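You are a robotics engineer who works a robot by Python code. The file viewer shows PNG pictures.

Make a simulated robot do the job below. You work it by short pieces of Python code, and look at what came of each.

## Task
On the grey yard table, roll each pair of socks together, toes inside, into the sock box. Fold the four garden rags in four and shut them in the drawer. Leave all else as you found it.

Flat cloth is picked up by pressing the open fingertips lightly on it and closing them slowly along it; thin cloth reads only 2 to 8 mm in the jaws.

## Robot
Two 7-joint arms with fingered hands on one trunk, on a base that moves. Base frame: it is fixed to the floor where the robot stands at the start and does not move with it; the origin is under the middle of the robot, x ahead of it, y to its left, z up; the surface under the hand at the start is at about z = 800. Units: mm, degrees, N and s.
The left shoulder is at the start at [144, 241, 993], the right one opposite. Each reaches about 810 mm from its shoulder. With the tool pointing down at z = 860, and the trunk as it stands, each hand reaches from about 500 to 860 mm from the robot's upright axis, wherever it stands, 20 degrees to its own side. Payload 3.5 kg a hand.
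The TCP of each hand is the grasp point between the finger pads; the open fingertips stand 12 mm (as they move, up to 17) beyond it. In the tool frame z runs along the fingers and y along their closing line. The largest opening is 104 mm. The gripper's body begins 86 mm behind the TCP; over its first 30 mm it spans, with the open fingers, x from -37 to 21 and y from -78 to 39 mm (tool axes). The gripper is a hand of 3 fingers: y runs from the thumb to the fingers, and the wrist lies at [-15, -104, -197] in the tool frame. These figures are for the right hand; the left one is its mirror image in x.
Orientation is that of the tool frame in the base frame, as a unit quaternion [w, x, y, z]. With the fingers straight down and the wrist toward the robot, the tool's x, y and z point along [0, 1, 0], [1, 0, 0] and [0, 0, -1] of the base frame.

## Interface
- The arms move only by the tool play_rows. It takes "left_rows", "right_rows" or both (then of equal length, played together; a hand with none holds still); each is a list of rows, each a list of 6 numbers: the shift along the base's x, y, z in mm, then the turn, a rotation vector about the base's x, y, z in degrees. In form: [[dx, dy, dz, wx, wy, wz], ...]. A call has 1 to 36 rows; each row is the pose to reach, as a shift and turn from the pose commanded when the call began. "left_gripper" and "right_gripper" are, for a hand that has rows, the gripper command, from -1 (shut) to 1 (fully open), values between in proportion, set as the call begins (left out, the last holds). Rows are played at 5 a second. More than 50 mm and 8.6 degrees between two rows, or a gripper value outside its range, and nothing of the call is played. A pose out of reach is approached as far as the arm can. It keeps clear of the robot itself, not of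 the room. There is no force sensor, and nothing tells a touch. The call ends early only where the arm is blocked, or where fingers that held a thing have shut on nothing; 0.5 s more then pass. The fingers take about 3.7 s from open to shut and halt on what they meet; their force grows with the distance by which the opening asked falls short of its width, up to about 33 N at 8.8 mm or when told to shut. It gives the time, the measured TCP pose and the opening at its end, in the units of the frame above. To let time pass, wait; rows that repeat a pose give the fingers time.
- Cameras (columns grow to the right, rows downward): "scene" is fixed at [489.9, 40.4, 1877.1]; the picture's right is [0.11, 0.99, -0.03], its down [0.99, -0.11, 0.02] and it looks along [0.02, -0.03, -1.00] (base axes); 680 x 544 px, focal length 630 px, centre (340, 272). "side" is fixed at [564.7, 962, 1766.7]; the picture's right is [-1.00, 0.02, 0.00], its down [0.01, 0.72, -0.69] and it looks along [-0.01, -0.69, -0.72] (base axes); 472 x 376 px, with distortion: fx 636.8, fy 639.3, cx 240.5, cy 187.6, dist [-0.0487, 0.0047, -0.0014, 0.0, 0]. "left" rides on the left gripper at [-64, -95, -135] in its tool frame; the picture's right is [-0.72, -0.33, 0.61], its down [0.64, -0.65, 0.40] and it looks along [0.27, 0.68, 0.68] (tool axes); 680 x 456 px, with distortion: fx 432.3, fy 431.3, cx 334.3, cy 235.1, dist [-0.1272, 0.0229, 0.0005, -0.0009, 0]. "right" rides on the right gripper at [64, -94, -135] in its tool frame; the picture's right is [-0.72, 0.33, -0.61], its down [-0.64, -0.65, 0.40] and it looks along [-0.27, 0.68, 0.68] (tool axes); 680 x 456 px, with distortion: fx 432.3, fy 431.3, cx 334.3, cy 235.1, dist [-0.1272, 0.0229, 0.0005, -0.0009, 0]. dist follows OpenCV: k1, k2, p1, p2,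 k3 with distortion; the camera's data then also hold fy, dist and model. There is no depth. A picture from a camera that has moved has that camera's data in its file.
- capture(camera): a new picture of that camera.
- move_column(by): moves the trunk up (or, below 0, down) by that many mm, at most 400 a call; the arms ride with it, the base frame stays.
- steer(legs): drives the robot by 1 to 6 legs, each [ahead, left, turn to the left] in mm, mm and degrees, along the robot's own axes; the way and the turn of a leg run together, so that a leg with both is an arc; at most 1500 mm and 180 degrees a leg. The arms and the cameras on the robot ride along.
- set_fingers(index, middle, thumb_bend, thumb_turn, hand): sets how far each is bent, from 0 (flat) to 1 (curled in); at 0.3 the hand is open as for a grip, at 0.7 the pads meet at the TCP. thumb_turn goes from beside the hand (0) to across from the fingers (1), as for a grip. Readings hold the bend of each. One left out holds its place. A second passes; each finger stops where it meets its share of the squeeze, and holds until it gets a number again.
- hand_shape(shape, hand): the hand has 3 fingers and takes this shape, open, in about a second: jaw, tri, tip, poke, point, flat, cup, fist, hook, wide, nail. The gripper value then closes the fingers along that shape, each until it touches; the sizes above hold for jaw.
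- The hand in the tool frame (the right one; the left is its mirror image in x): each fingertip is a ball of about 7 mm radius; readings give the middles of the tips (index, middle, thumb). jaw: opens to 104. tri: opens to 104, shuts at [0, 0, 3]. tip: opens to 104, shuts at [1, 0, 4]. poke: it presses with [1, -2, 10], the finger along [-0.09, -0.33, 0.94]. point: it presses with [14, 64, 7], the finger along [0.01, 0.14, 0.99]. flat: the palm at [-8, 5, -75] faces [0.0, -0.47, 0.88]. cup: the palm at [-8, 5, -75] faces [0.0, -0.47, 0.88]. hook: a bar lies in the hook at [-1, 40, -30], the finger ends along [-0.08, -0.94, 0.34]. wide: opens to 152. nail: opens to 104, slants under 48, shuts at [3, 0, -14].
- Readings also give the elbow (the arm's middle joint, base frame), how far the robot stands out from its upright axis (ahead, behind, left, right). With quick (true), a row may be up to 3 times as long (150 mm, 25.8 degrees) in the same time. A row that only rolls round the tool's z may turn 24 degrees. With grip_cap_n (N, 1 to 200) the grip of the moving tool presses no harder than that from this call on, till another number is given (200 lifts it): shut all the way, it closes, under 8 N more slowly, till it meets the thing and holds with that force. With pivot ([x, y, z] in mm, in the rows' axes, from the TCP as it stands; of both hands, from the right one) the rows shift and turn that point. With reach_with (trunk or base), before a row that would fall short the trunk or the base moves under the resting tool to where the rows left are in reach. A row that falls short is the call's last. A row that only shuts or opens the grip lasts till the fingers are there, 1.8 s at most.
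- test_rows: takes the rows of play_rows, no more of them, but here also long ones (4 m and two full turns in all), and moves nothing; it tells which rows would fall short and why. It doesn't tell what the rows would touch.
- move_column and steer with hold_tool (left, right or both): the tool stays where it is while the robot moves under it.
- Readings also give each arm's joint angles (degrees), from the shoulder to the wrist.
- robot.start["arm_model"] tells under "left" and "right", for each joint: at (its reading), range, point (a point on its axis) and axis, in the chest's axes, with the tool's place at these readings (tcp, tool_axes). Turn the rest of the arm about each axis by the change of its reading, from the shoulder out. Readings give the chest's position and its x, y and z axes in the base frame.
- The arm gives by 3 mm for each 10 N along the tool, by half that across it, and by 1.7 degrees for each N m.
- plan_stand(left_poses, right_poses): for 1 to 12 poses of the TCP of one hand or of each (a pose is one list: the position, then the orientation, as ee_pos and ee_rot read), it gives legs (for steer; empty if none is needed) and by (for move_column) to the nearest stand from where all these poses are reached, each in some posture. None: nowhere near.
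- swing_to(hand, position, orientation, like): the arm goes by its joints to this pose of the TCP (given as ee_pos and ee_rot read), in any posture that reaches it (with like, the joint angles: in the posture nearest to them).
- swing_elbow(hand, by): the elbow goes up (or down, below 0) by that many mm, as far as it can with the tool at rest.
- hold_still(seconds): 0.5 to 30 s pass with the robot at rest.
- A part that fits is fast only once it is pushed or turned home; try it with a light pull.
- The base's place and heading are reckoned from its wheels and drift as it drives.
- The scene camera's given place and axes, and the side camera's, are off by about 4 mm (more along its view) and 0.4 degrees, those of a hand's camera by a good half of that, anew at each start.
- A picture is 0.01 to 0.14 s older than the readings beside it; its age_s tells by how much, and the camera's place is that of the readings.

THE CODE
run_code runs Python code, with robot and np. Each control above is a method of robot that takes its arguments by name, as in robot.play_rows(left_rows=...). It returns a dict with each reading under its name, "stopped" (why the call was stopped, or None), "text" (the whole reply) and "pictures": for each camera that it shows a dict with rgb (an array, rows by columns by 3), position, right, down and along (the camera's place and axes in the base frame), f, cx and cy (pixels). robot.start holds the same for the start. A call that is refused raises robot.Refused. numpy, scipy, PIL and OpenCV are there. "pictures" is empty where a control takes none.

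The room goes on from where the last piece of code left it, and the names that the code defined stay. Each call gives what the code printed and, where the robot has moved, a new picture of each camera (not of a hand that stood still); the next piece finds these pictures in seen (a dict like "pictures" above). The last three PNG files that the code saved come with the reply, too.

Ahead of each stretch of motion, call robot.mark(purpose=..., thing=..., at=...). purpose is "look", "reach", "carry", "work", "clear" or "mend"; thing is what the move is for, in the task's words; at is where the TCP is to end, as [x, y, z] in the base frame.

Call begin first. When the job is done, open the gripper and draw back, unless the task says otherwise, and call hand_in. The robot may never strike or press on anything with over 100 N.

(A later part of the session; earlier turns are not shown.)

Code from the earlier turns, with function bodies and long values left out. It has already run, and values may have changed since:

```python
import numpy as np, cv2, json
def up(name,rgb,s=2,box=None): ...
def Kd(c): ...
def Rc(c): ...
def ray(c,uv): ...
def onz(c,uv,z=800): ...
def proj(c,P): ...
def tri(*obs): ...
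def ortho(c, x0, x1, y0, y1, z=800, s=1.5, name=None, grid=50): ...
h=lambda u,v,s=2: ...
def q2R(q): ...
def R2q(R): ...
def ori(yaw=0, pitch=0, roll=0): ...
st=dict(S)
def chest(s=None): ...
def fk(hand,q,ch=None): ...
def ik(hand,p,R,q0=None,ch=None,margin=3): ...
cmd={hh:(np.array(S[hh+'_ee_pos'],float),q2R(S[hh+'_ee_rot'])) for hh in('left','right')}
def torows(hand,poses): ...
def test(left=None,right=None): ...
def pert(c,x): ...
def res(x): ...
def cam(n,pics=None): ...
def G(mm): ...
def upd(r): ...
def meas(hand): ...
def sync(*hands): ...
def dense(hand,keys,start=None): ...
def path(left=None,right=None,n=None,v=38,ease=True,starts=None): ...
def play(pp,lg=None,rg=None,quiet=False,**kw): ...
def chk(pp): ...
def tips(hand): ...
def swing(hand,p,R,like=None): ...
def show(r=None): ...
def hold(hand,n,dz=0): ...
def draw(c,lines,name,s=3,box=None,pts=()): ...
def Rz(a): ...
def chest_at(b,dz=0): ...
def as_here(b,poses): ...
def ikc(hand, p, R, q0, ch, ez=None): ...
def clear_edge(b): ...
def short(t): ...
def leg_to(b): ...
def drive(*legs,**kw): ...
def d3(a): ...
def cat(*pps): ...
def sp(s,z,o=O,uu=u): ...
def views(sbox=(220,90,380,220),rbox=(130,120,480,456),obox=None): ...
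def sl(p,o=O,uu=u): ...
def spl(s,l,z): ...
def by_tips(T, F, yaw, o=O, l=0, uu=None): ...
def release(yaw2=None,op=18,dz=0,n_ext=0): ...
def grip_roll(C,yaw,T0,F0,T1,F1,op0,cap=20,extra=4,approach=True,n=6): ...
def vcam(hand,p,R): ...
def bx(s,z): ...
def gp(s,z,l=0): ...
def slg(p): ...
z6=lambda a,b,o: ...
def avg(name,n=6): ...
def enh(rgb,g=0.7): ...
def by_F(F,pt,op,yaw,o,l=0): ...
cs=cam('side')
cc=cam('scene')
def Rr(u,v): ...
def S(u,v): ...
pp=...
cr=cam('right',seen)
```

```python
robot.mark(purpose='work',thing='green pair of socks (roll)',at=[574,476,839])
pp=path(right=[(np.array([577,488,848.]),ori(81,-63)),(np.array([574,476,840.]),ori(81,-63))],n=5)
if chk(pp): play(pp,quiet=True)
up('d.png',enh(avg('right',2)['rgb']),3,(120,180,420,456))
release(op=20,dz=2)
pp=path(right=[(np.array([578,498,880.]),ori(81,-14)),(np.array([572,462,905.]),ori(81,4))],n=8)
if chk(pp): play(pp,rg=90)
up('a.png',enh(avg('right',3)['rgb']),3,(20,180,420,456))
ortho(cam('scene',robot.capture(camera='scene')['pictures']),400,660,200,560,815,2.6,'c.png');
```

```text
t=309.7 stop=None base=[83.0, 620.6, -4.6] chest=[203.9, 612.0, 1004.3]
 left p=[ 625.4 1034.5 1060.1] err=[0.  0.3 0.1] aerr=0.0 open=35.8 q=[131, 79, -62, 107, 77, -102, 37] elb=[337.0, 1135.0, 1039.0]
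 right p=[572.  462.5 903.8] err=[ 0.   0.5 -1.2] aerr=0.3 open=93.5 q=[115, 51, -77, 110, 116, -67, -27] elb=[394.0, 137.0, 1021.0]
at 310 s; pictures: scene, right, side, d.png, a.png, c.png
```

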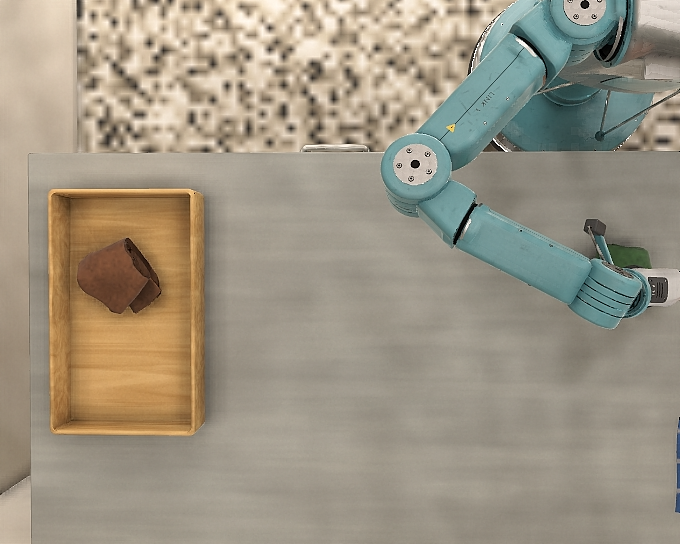

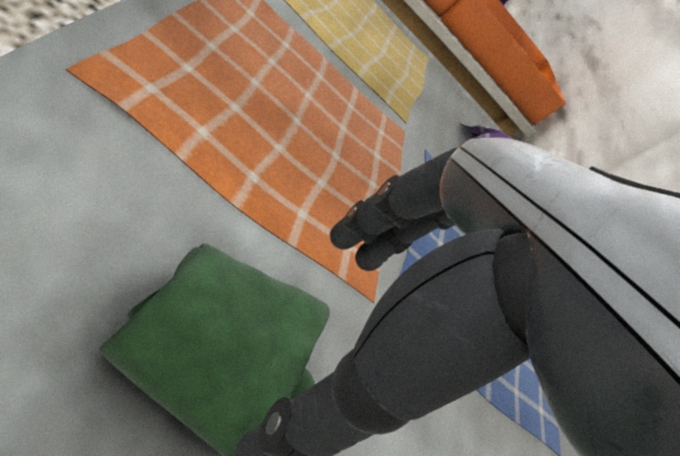

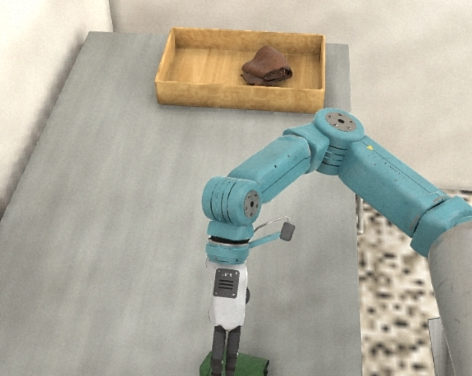

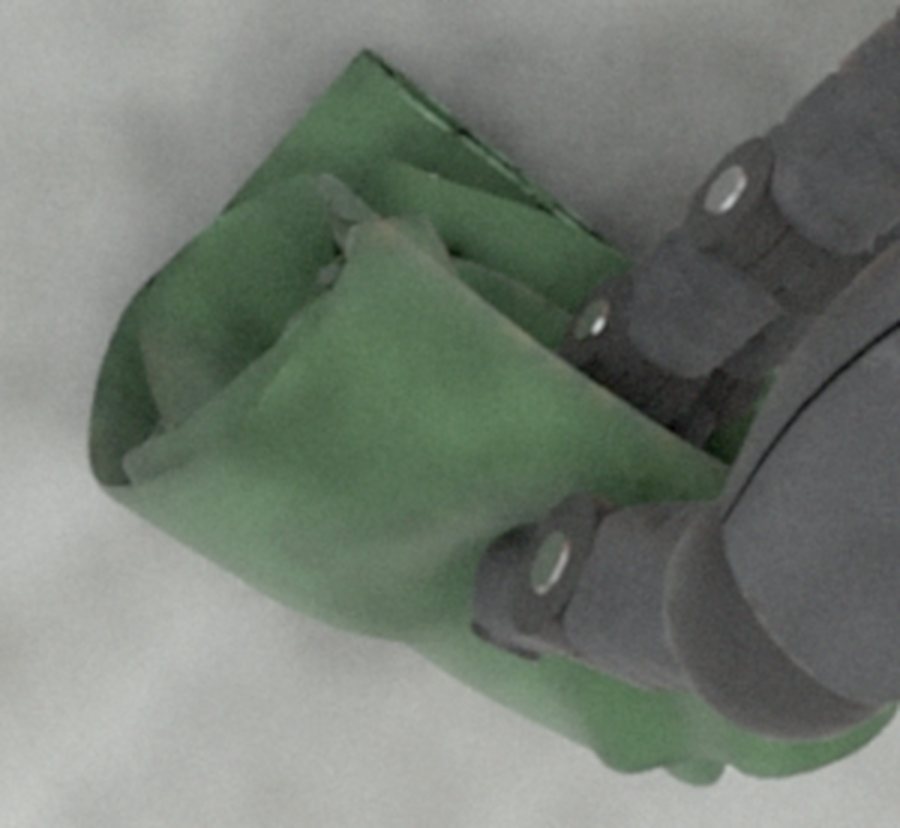

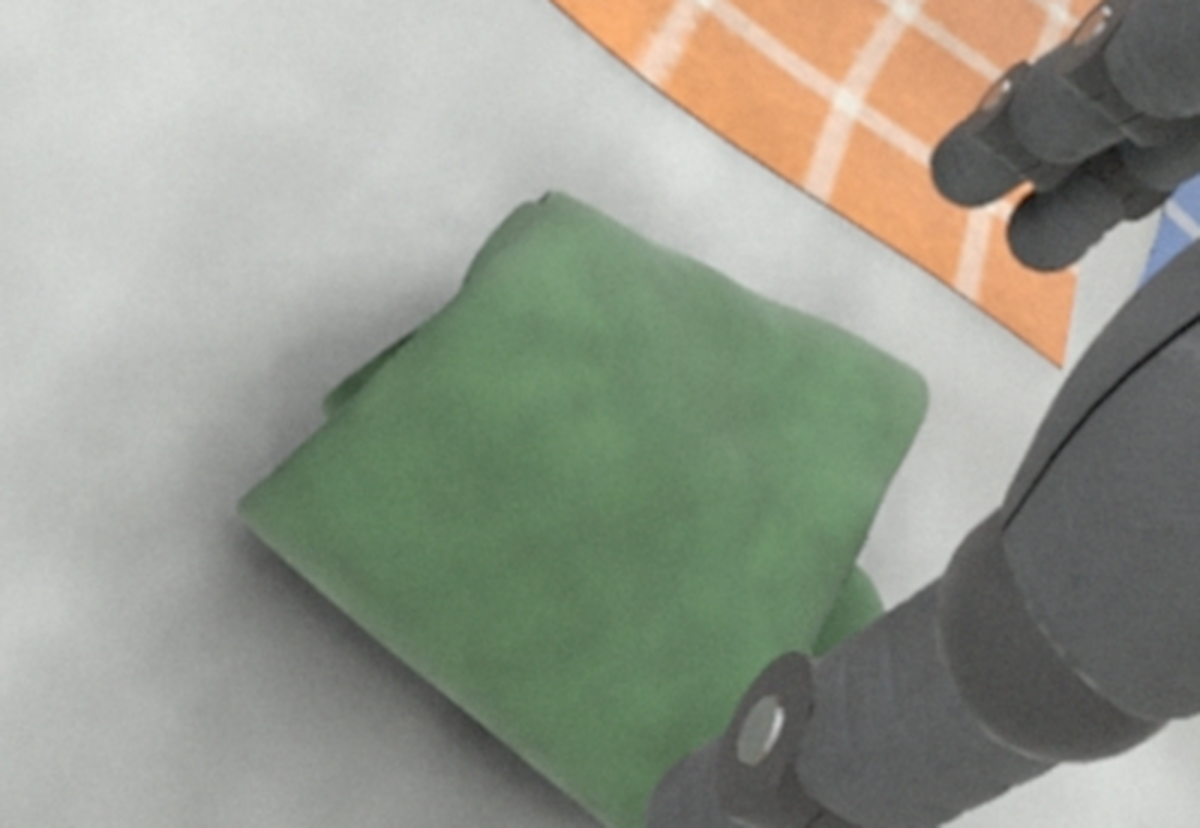

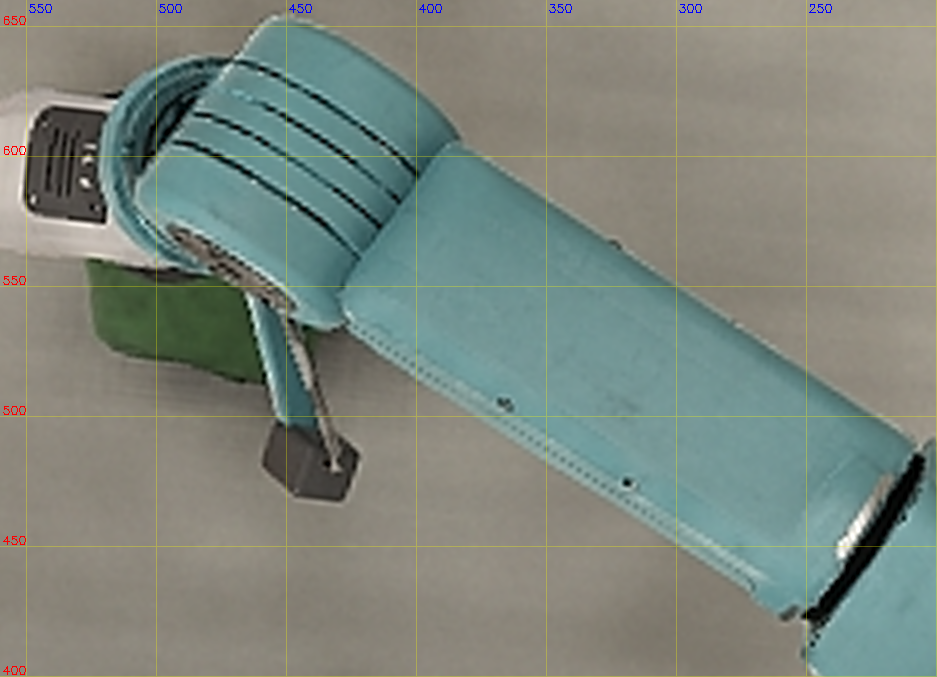

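```python
cr=cam('right',seen)
print(tri((cr,(100,350)),(cs,(269,361.5))))
print(tri((cr,(203,244)),(cc,proj(cc,np.array([529,521,815.])))))
print([onz(cr,p,830).round() for p in[(260,272),(328,308),(150,392),(222,452)]])
print(onz(cs,(210,351),828),onz(cs,(200,366),825))
up('a.png',enh(avg('side',6)['rgb']),8,(185,326,285,376))
ortho(cam('scene',{'scene':avg('scene',4)}),320,760,-500,-180,830,2.4,'c.png');
up('b.png',enh(avg('side',6)['rgb']),9,(220,30,320,100))
```

```text
(array([509.5, 443.3, 819.6]), [0.7, 0.7])
(array([527.5, 508.6, 843.2]), [0.6, 0.6])
[array([568., 523., 830.]), array([621., 527., 830.]), array([537., 432., 830.]), array([580., 420., 830.])]
[605.74091803 427.45906991 828.        ] [621.67587562 452.83403172 825.        ]
at 310 s; pictures: a.png, c.png, b.png
```

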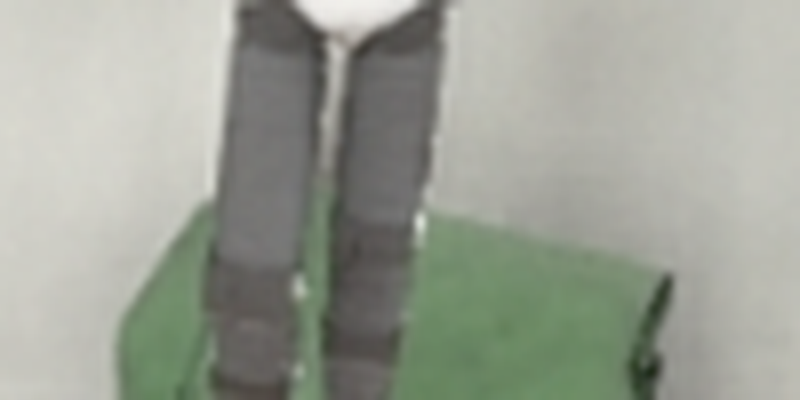

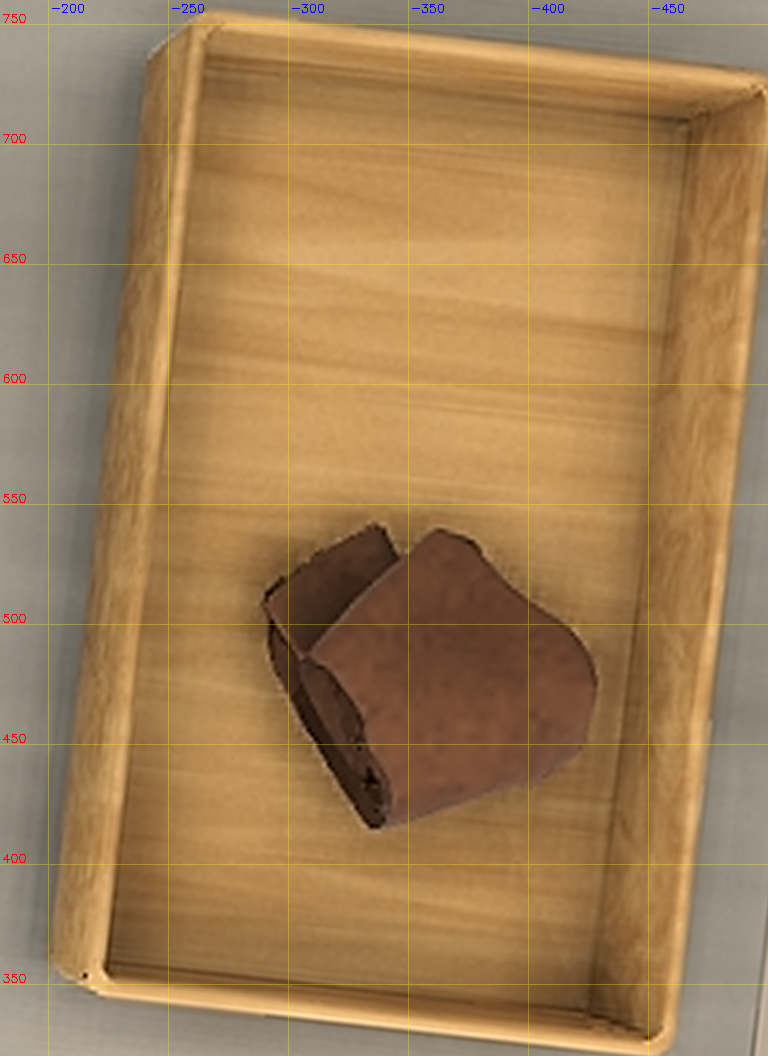

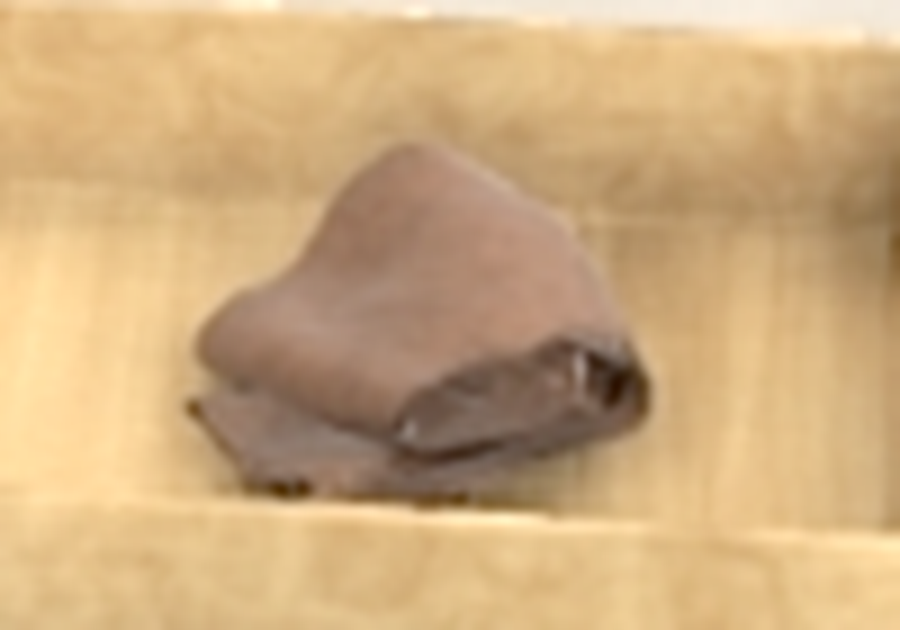

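```python
print({k:st[k] for k in st if 'out' in k or 'stand' in k})
for b in [(62,305,-6.6),(45,180,-6.2),(35,90,-6.2)]:
    print(b,clear_edge(b))
    ps=[(np.array([690,-405,930.]),ori(-6,20)),(np.array([690,-405,880.]),ori(-6,25)),(np.array([648,-400,828.]),ori(-6,8)),(np.array([648,-400,920.]),ori(-6,0)),
        (np.array([470,-365,900.]),ori(30,8)),(np.array([470,-365,832.]),ori(30,12)),(np.array([440,-370,878.]),ori(20,-24)),(np.array([480,-360,848.]),ori(10,-58))]
    for p in ps:
        t=robot.plan_stand(right_poses=[list(map(float,q[0]))+R2q(q[1]) for q in as_here(b,[p])])
        print('  ',p[0],t.get('legs'),t.get('by'))
```

```text
{'stands out': [560.0, 240.0, 600.0, 530.0], "left joints allow a turn about the tool's z of": [100.0, -40.0], "right joints allow a turn about the tool's z of": [220.0, -150.0]}
(62, 305, -6.6) 273.7214696149322
   [ 690. -405.  930.] [[75.0, -150.0, 0.0]] 100.0
   [ 690. -405.  880.] [[0.0, -150.0, 0.0]] 0.0
   [ 648. -400.  828.] [[0.0, -150.0, 0.0]] 0.0
   [ 648. -400.  920.] [[75.0, -150.0, 0.0]] 100.0
   [ 470. -365.  900.] [[0.0, -75.0, 0.0]] 0.0
   [ 470. -365.  832.] [[0.0, -75.0, 0.0]] 0.0
   [ 440. -370.  878.] [[0.0, -75.0, 0.0]] 0.0
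   [ 480. -360.  848.] [[75.0, -225.0, 0.0]] 100.0
(45, 180, -6.2) 277.07509192609666
   [ 690. -405.  930.] [[0.0, -75.0, 0.0]] 0.0
   [ 690. -405.  880.] [[0.0, -75.0, 0.0]] 0.0
   [ 648. -400.  828.] [[0.0, -75.0, 0.0]] 0.0
   [ 648. -400.  920.] [[0.0, -150.0, 0.0]] 0.0
   [ 470. -365.  900.] [] 0.0
   [ 470. -365.  832.] [] 0.0
   [ 440. -370.  878.] [] 0.0
   [ 480. -360.  848.] [[75.0, -75.0, 0.0]] 100.0
(35, 90, -6.2) 277.26289219685543
   [ 690. -405.  930.] [] 0.0
   [ 690. -405.  880.] [] 0.0
   [ 648. -400.  828.] [] 0.0
   [ 648. -400.  920.] [[0.0, -75.0, 0.0]] 0.0
   [ 470. -365.  900.] [] 0.0
   [ 470. -365.  832.] [] 0.0
   [ 440. -370.  878.] [] 0.0
   [ 480. -360.  848.] [[0.0, 0.0, 15.0]] 0.0
at 310 s; pictures: scene, side
```

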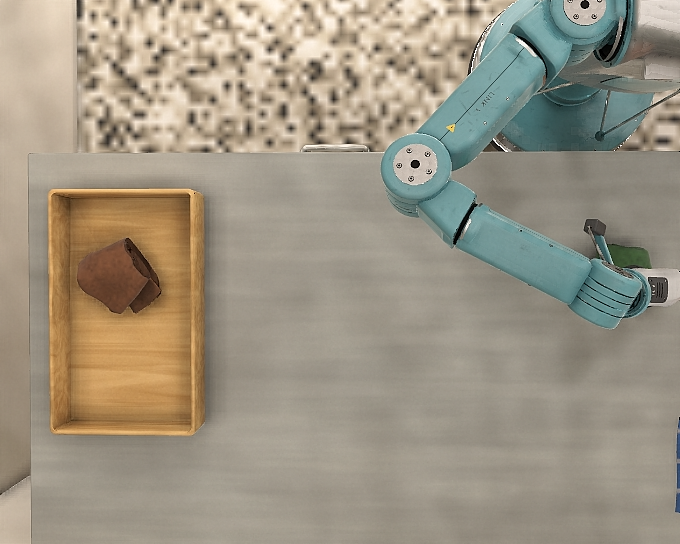

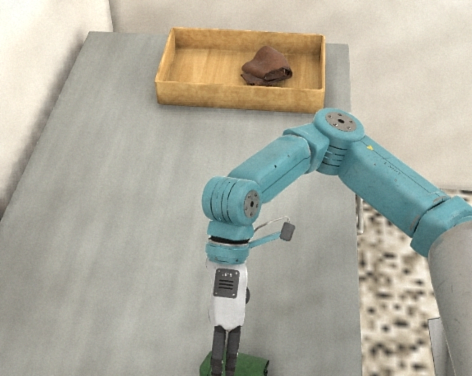

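```python
robot.mark(purpose='reach',thing='green sock roll',at=[568,473,817])
grip_roll((568,473),80,(-56,808.8),(56,816),(-11,811),(11,815),98,cap=20,extra=3,n=7)
up('a.png',robot.capture(camera='right')['pictures']['right']['rgb'],2,(100,100,480,456))
```

```text
[array([ 56.8,   6.4, 814.9]), array([ 56.1, -10.1, 815.5]), array([-5.700e+01,  2.000e-01,  8.098e+02])] 96.6
t=316.1 stop=None base=[83.0, 620.6, -4.6] chest=[204.3, 612.0, 1003.2]
 left p=[ 625.3 1034.6 1060.3] err=[-0.1  0.4  0.3] aerr=0.0 open=35.8 q=[131, 79, -62, 107, 77, -102, 37] elb=[338.0, 1135.0, 1038.0]
 right p=[567.8 472.9 816.4] err=[-0.1  0.5 -0. ] aerr=0.3 open=14.3 q=[102, 56, -81, 116, 110, -52, -32] elb=[377.0, 123.0, 974.0]
[array([ 10. ,   6.5, 815.7]), array([ 11.7, -10.7, 814.8]), array([-1.690e+01, -2.000e-01,  8.113e+02])]
at 316 s; pictures: scene, right, side, a.png
```

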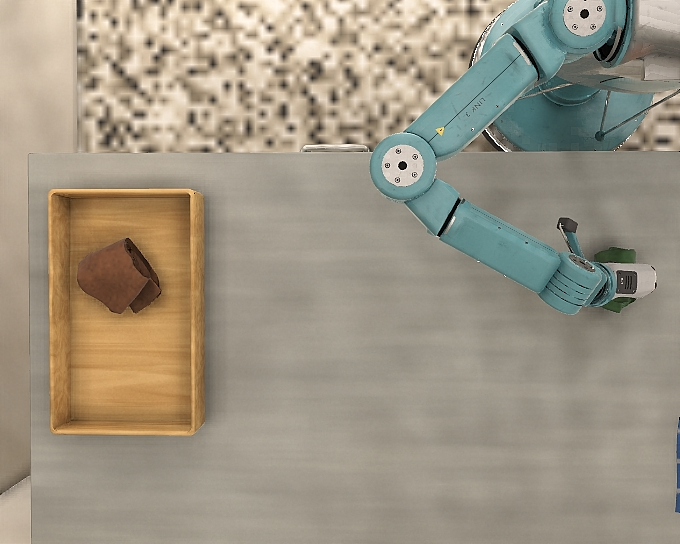

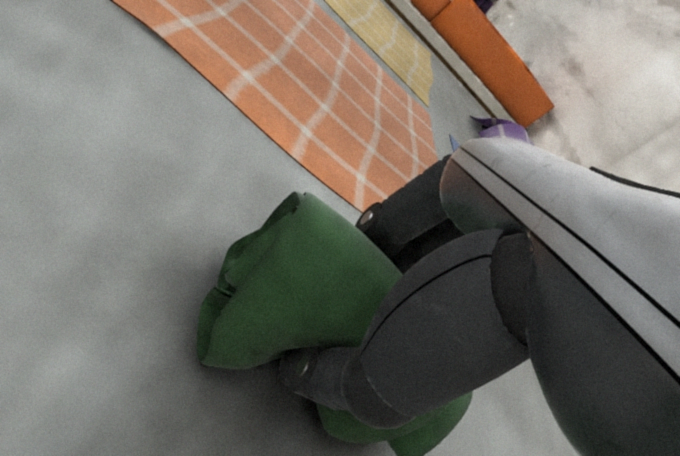

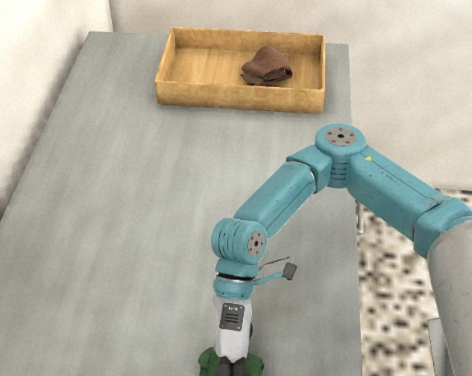

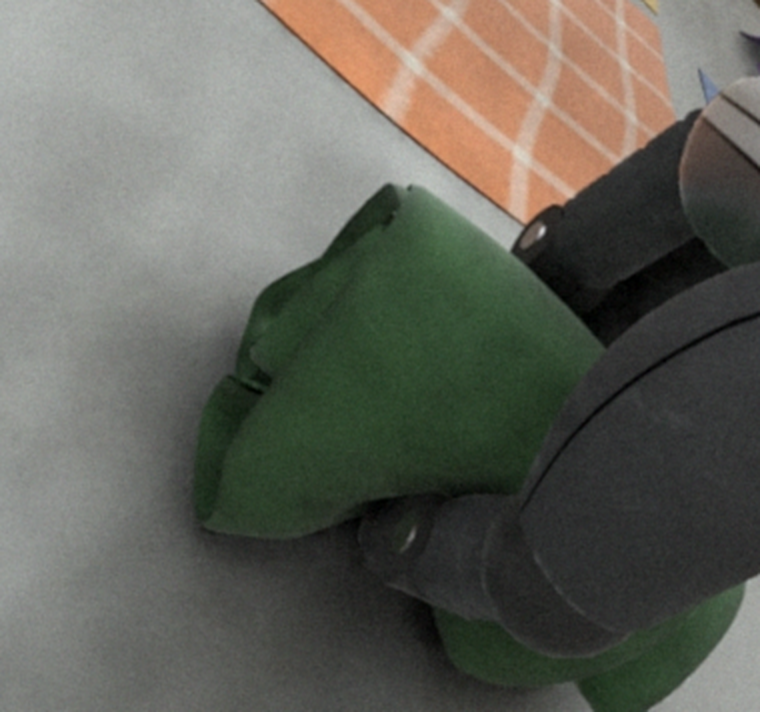

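```python
robot.mark(purpose='carry',thing='green sock roll',at=[648,-400,828])
pp=path(right=[(np.array([570,468,880.]),ori(76,3)),(np.array([620,380,945.]),ori(40,3)),(np.array([700,290,950.]),ori(4,3))],v=36)
if chk(pp): play(pp)
up('a.png',enh(avg('right',2)['rgb']),2.5,(120,140,520,456))
c=avg('side',4);uv=proj(cam('side'),cmd['right'][0]);print(uv)
up('b.png',enh(c['rgb']),7,(int(uv[0])-60,int(uv[1])-60,int(uv[0])+60,int(uv[1])+50))
```

```text
t=319.6 stop=None base=[83.0, 620.6, -4.6] chest=[204.3, 612.0, 1003.3]
 left p=[ 625.2 1034.5 1060.5] err=[-0.2  0.3  0.5] aerr=0.0 open=35.8 q=[131, 79, -62, 107, 77, -102, 37] elb=[338.0, 1135.0, 1038.0]
 right p=[699.5 289.7 949.2] err=[-0.5 -0.3 -0.8] aerr=0.3 open=7.6 q=[129, 57, -88, 99, 80, -72, 36] elb=[362.0, 120.0, 1058.0]
[151.94859623 239.68341578]
at 320 s; pictures: scene, right, side, a.png, b.png
```

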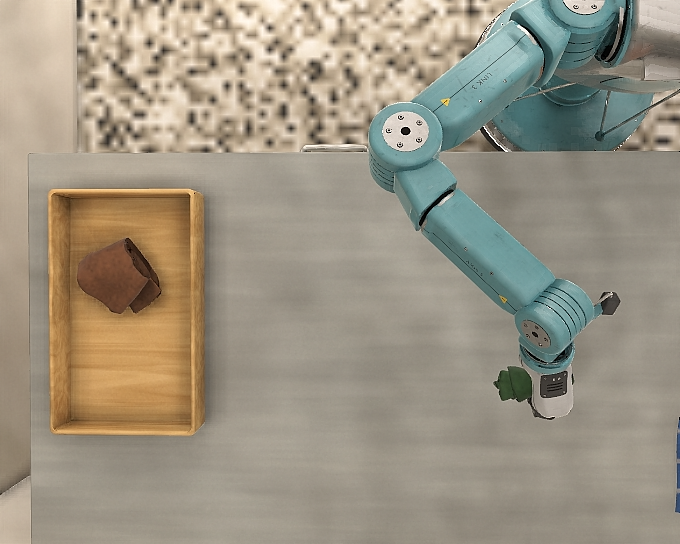

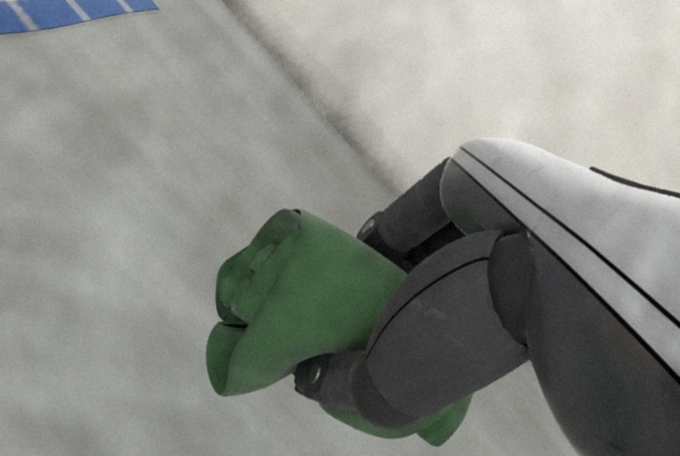

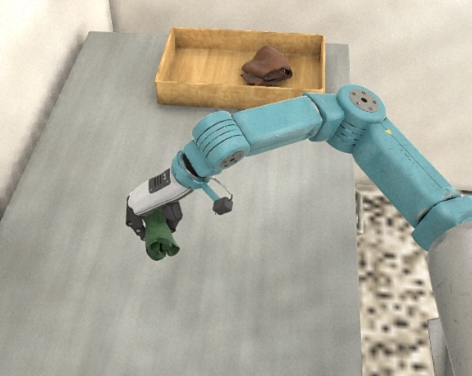

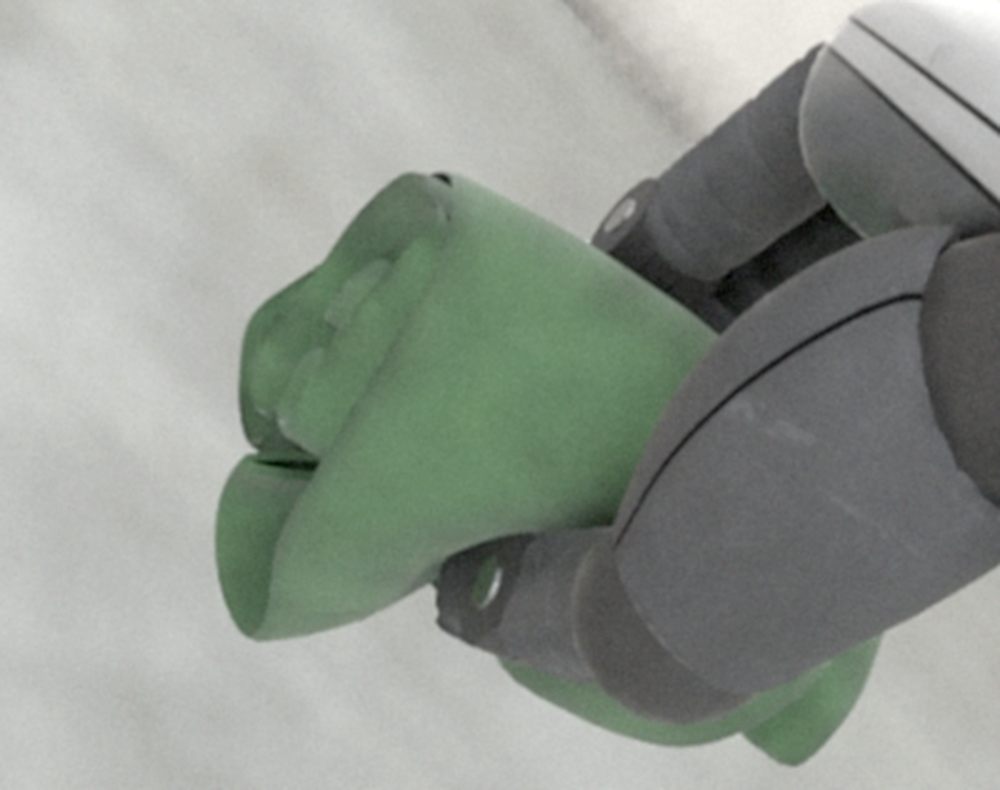

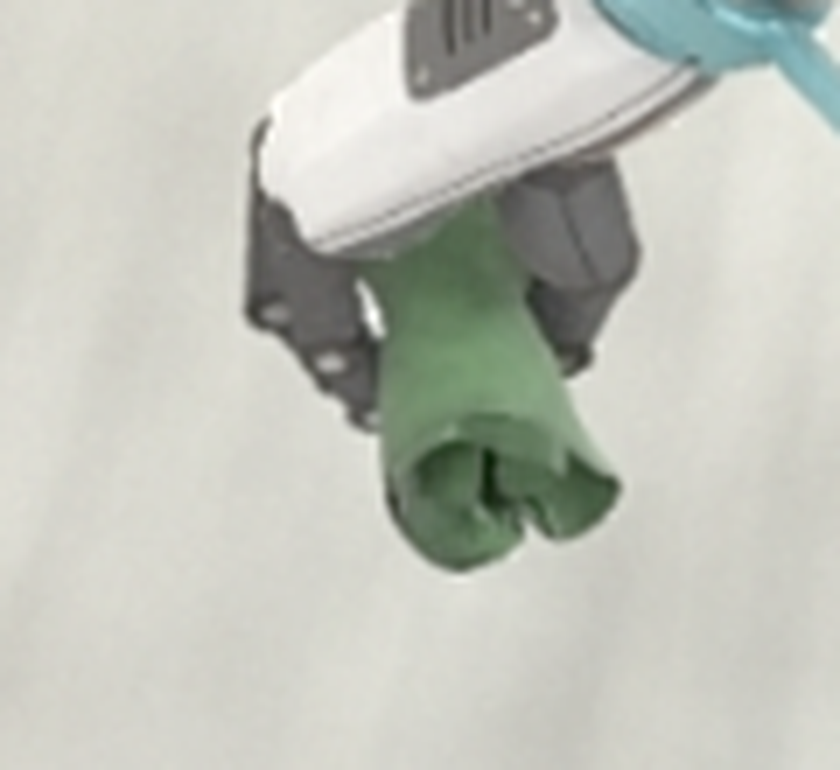

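```python
print(clear_edge((20,10,-6.2)))
drive(leg_to((20,10,-6.2)))
ortho(cam('scene',robot.capture(camera='scene')['pictures']),320,760,-500,-180,830,2.4,'c.png');
```

```text
283.50494623864006
t=323.7 stop=None base=[16.4, 15.6, -5.8] chest=[137.4, 6.0, 1003.2]
 left p=[ 565.7  421.  1060.2] err=[0. 0. 0.] aerr=0.0 open=35.8 q=[131, 79, -62, 107, 77, -102, 37] elb=[280.0, 527.0, 1038.0]
 right p=[ 626.7 -324.6  949.1] err=[0. 0. 0.] aerr=0.0 open=7.6 q=[129, 57, -88, 99, 80, -72, 36] elb=[286.0, -489.0, 1058.0]
at 324 s; pictures: scene, right, left, side, c.png
```

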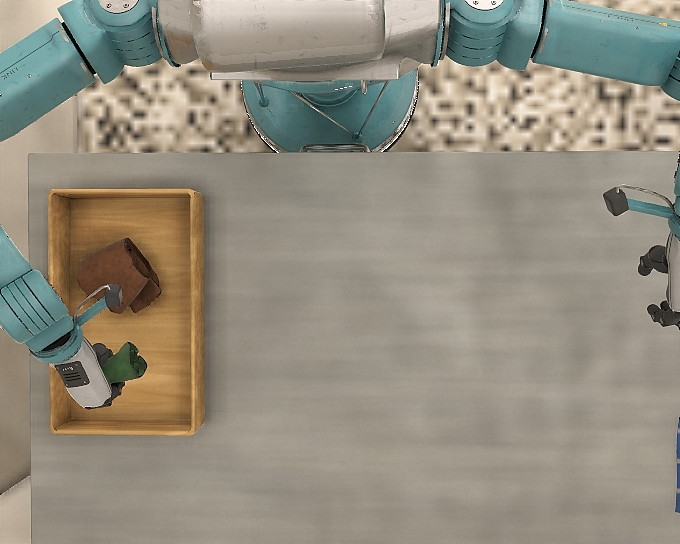

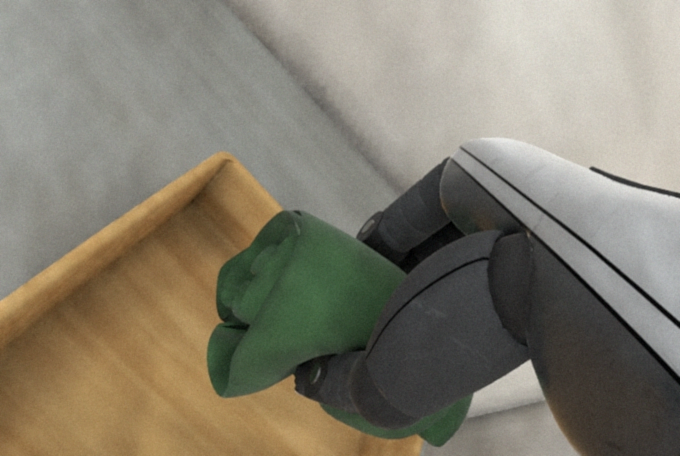

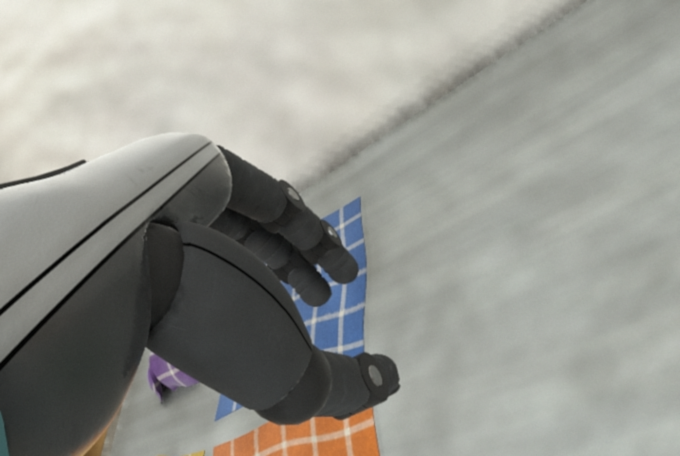

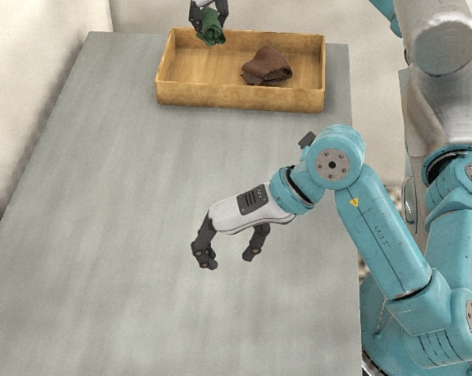

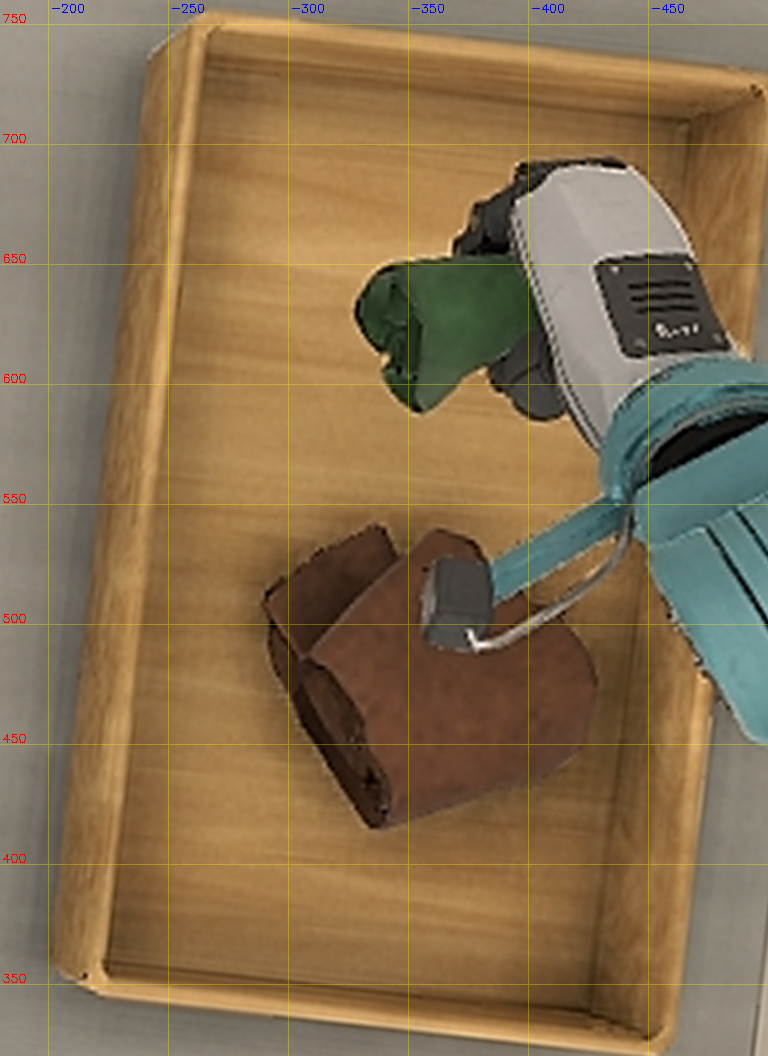

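```python
draw(cam('scene'),[],'d.png',4,(600,220,680,340),pts=tips('left'))
pp=path(right=[(np.array([638,-380,895.]),ori(-3,0)),(np.array([640,-390,826.]),ori(-5,-4))],n=8)
op=[(np.array([640,-390,826.+0.25*i]),ori(-5,-4)) for i in range(1,14)]
if chk(cat(pp,{'right':op})):
    r=play(pp,quiet=True)
    if not r['stopped']:
        robot.mark(purpose='clear',thing='green sock roll',at=[640,-390,900])
        play({'right':op},rg=80)
up('a.png',enh(avg('right',2)['rgb']),2.5,(120,140,520,456))
up('b.png',enh(avg('side',6)['rgb']),9,(170,20,270,100))
```

```text
t=329.6 stop=None base=[16.4, 15.2, -5.8] chest=[137.0, 5.8, 1003.7]
 left p=[ 565.5  420.8 1060.2] err=[-0.2 -0.2  0. ] aerr=0.0 open=35.8 q=[131, 79, -62, 107, 77, -102, 37] elb=[279.0, 526.0, 1039.1]
 right p=[ 640.4 -389.4  829.6] err=[0.4 0.6 0.4] aerr=0.3 open=80.4 q=[118, 58, -94, 91, 75, -65, 35] elb=[287.0, -494.0, 1019.0]
at 330 s; pictures: scene, right, side, d.png, a.png, b.png
```

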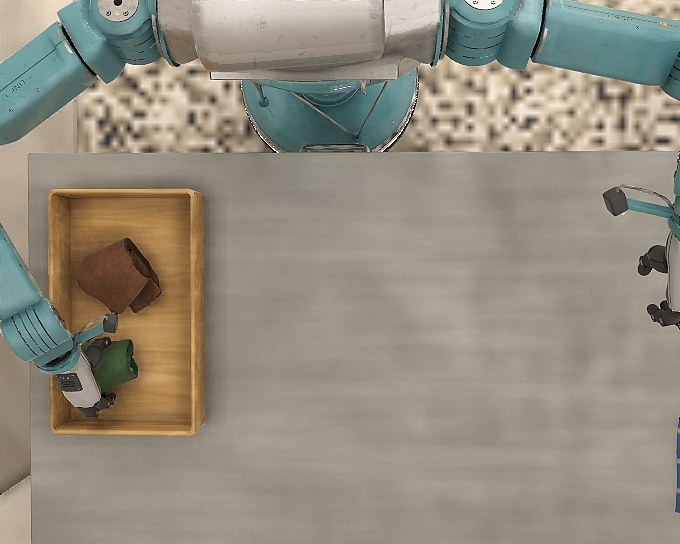

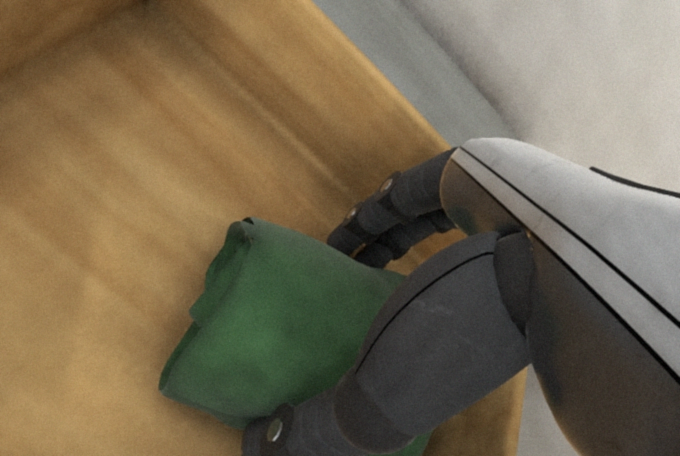

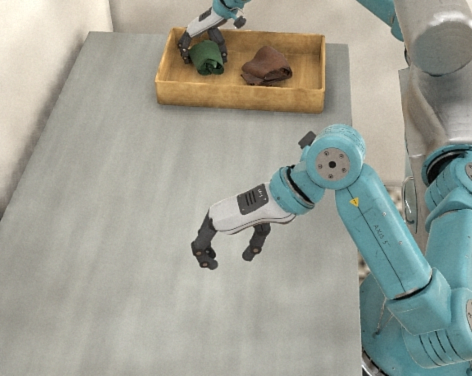

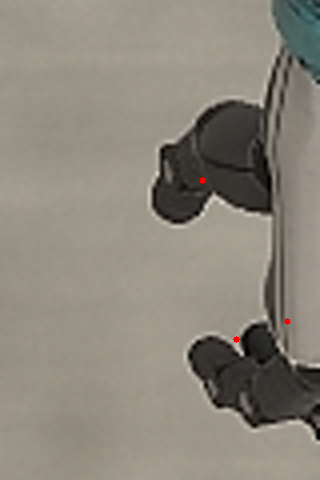

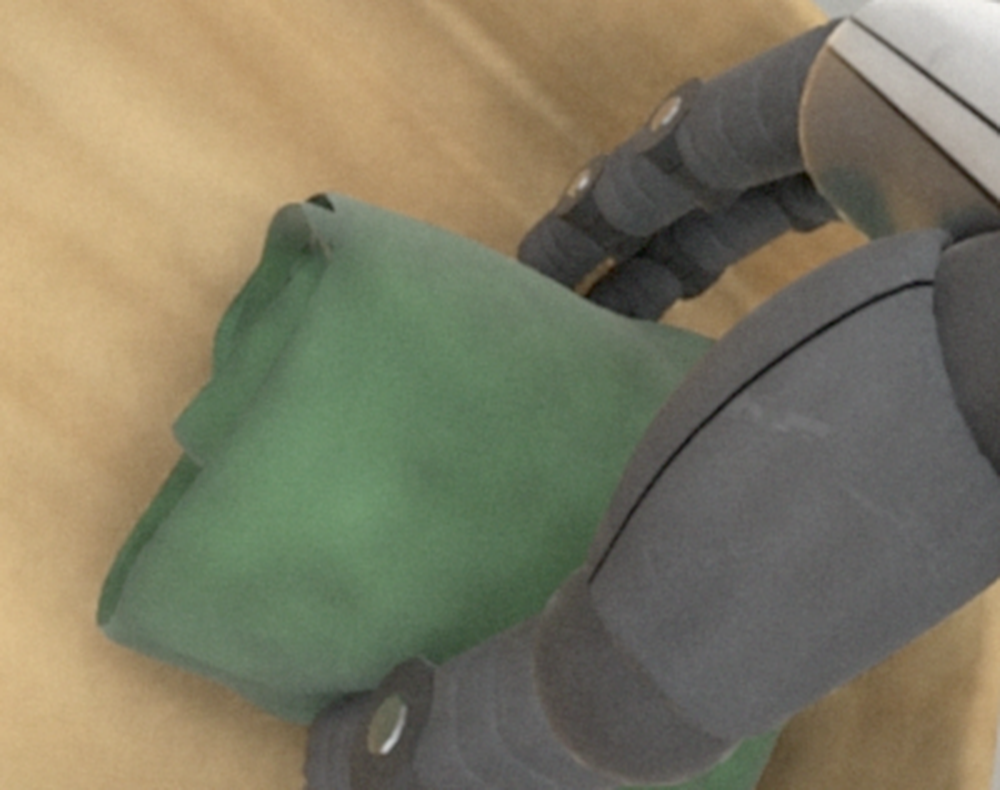

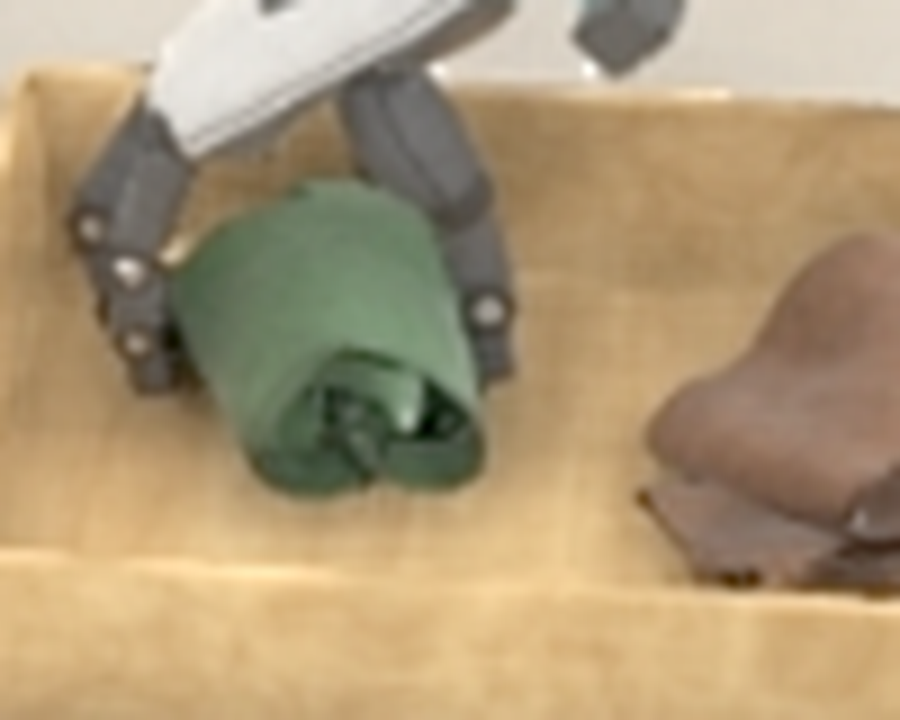

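```python
pp=path(right=[(np.array([640,-390,905.]),ori(-5,-2)),(np.array([580,-375,935.]),ori(8,3)),(np.array([490,-350,925.]),ori(28,8))],v=36)
if chk(pp): play(pp,rg=80)
sc=cam('scene',{'scene':avg('scene',4)});sd=cam('side',{'side':avg('side',6)})
P=np.r_[tips('right'),tips('left')]
draw(sd,[],'a.png',8,(170,0,300,100),pts=P)
draw(sc,[],'b.png',6,(20,200,200,440),pts=P)
draw(sd,[],'c.png',8,(180,200,290,285),pts=P)
```

```text
t=332.0 stop=None base=[16.4, 15.3, -5.8] chest=[137.3, 5.8, 1003.1]
 left p=[ 565.6  420.8 1060.1] err=[-0.1 -0.2 -0.1] aerr=0.0 open=35.8 q=[131, 79, -62, 107, 77, -102, 37] elb=[280.0, 526.0, 1038.0]
 right p=[ 490.4 -349.   925.4] err=[0.4 1.  0.4] aerr=0.2 open=80.4 q=[125, 87, -82, 122, 100, -64, 4] elb=[145.0, -538.0, 1012.0]
at 332 s; pictures: scene, right, side, a.png, b.png, c.png
```

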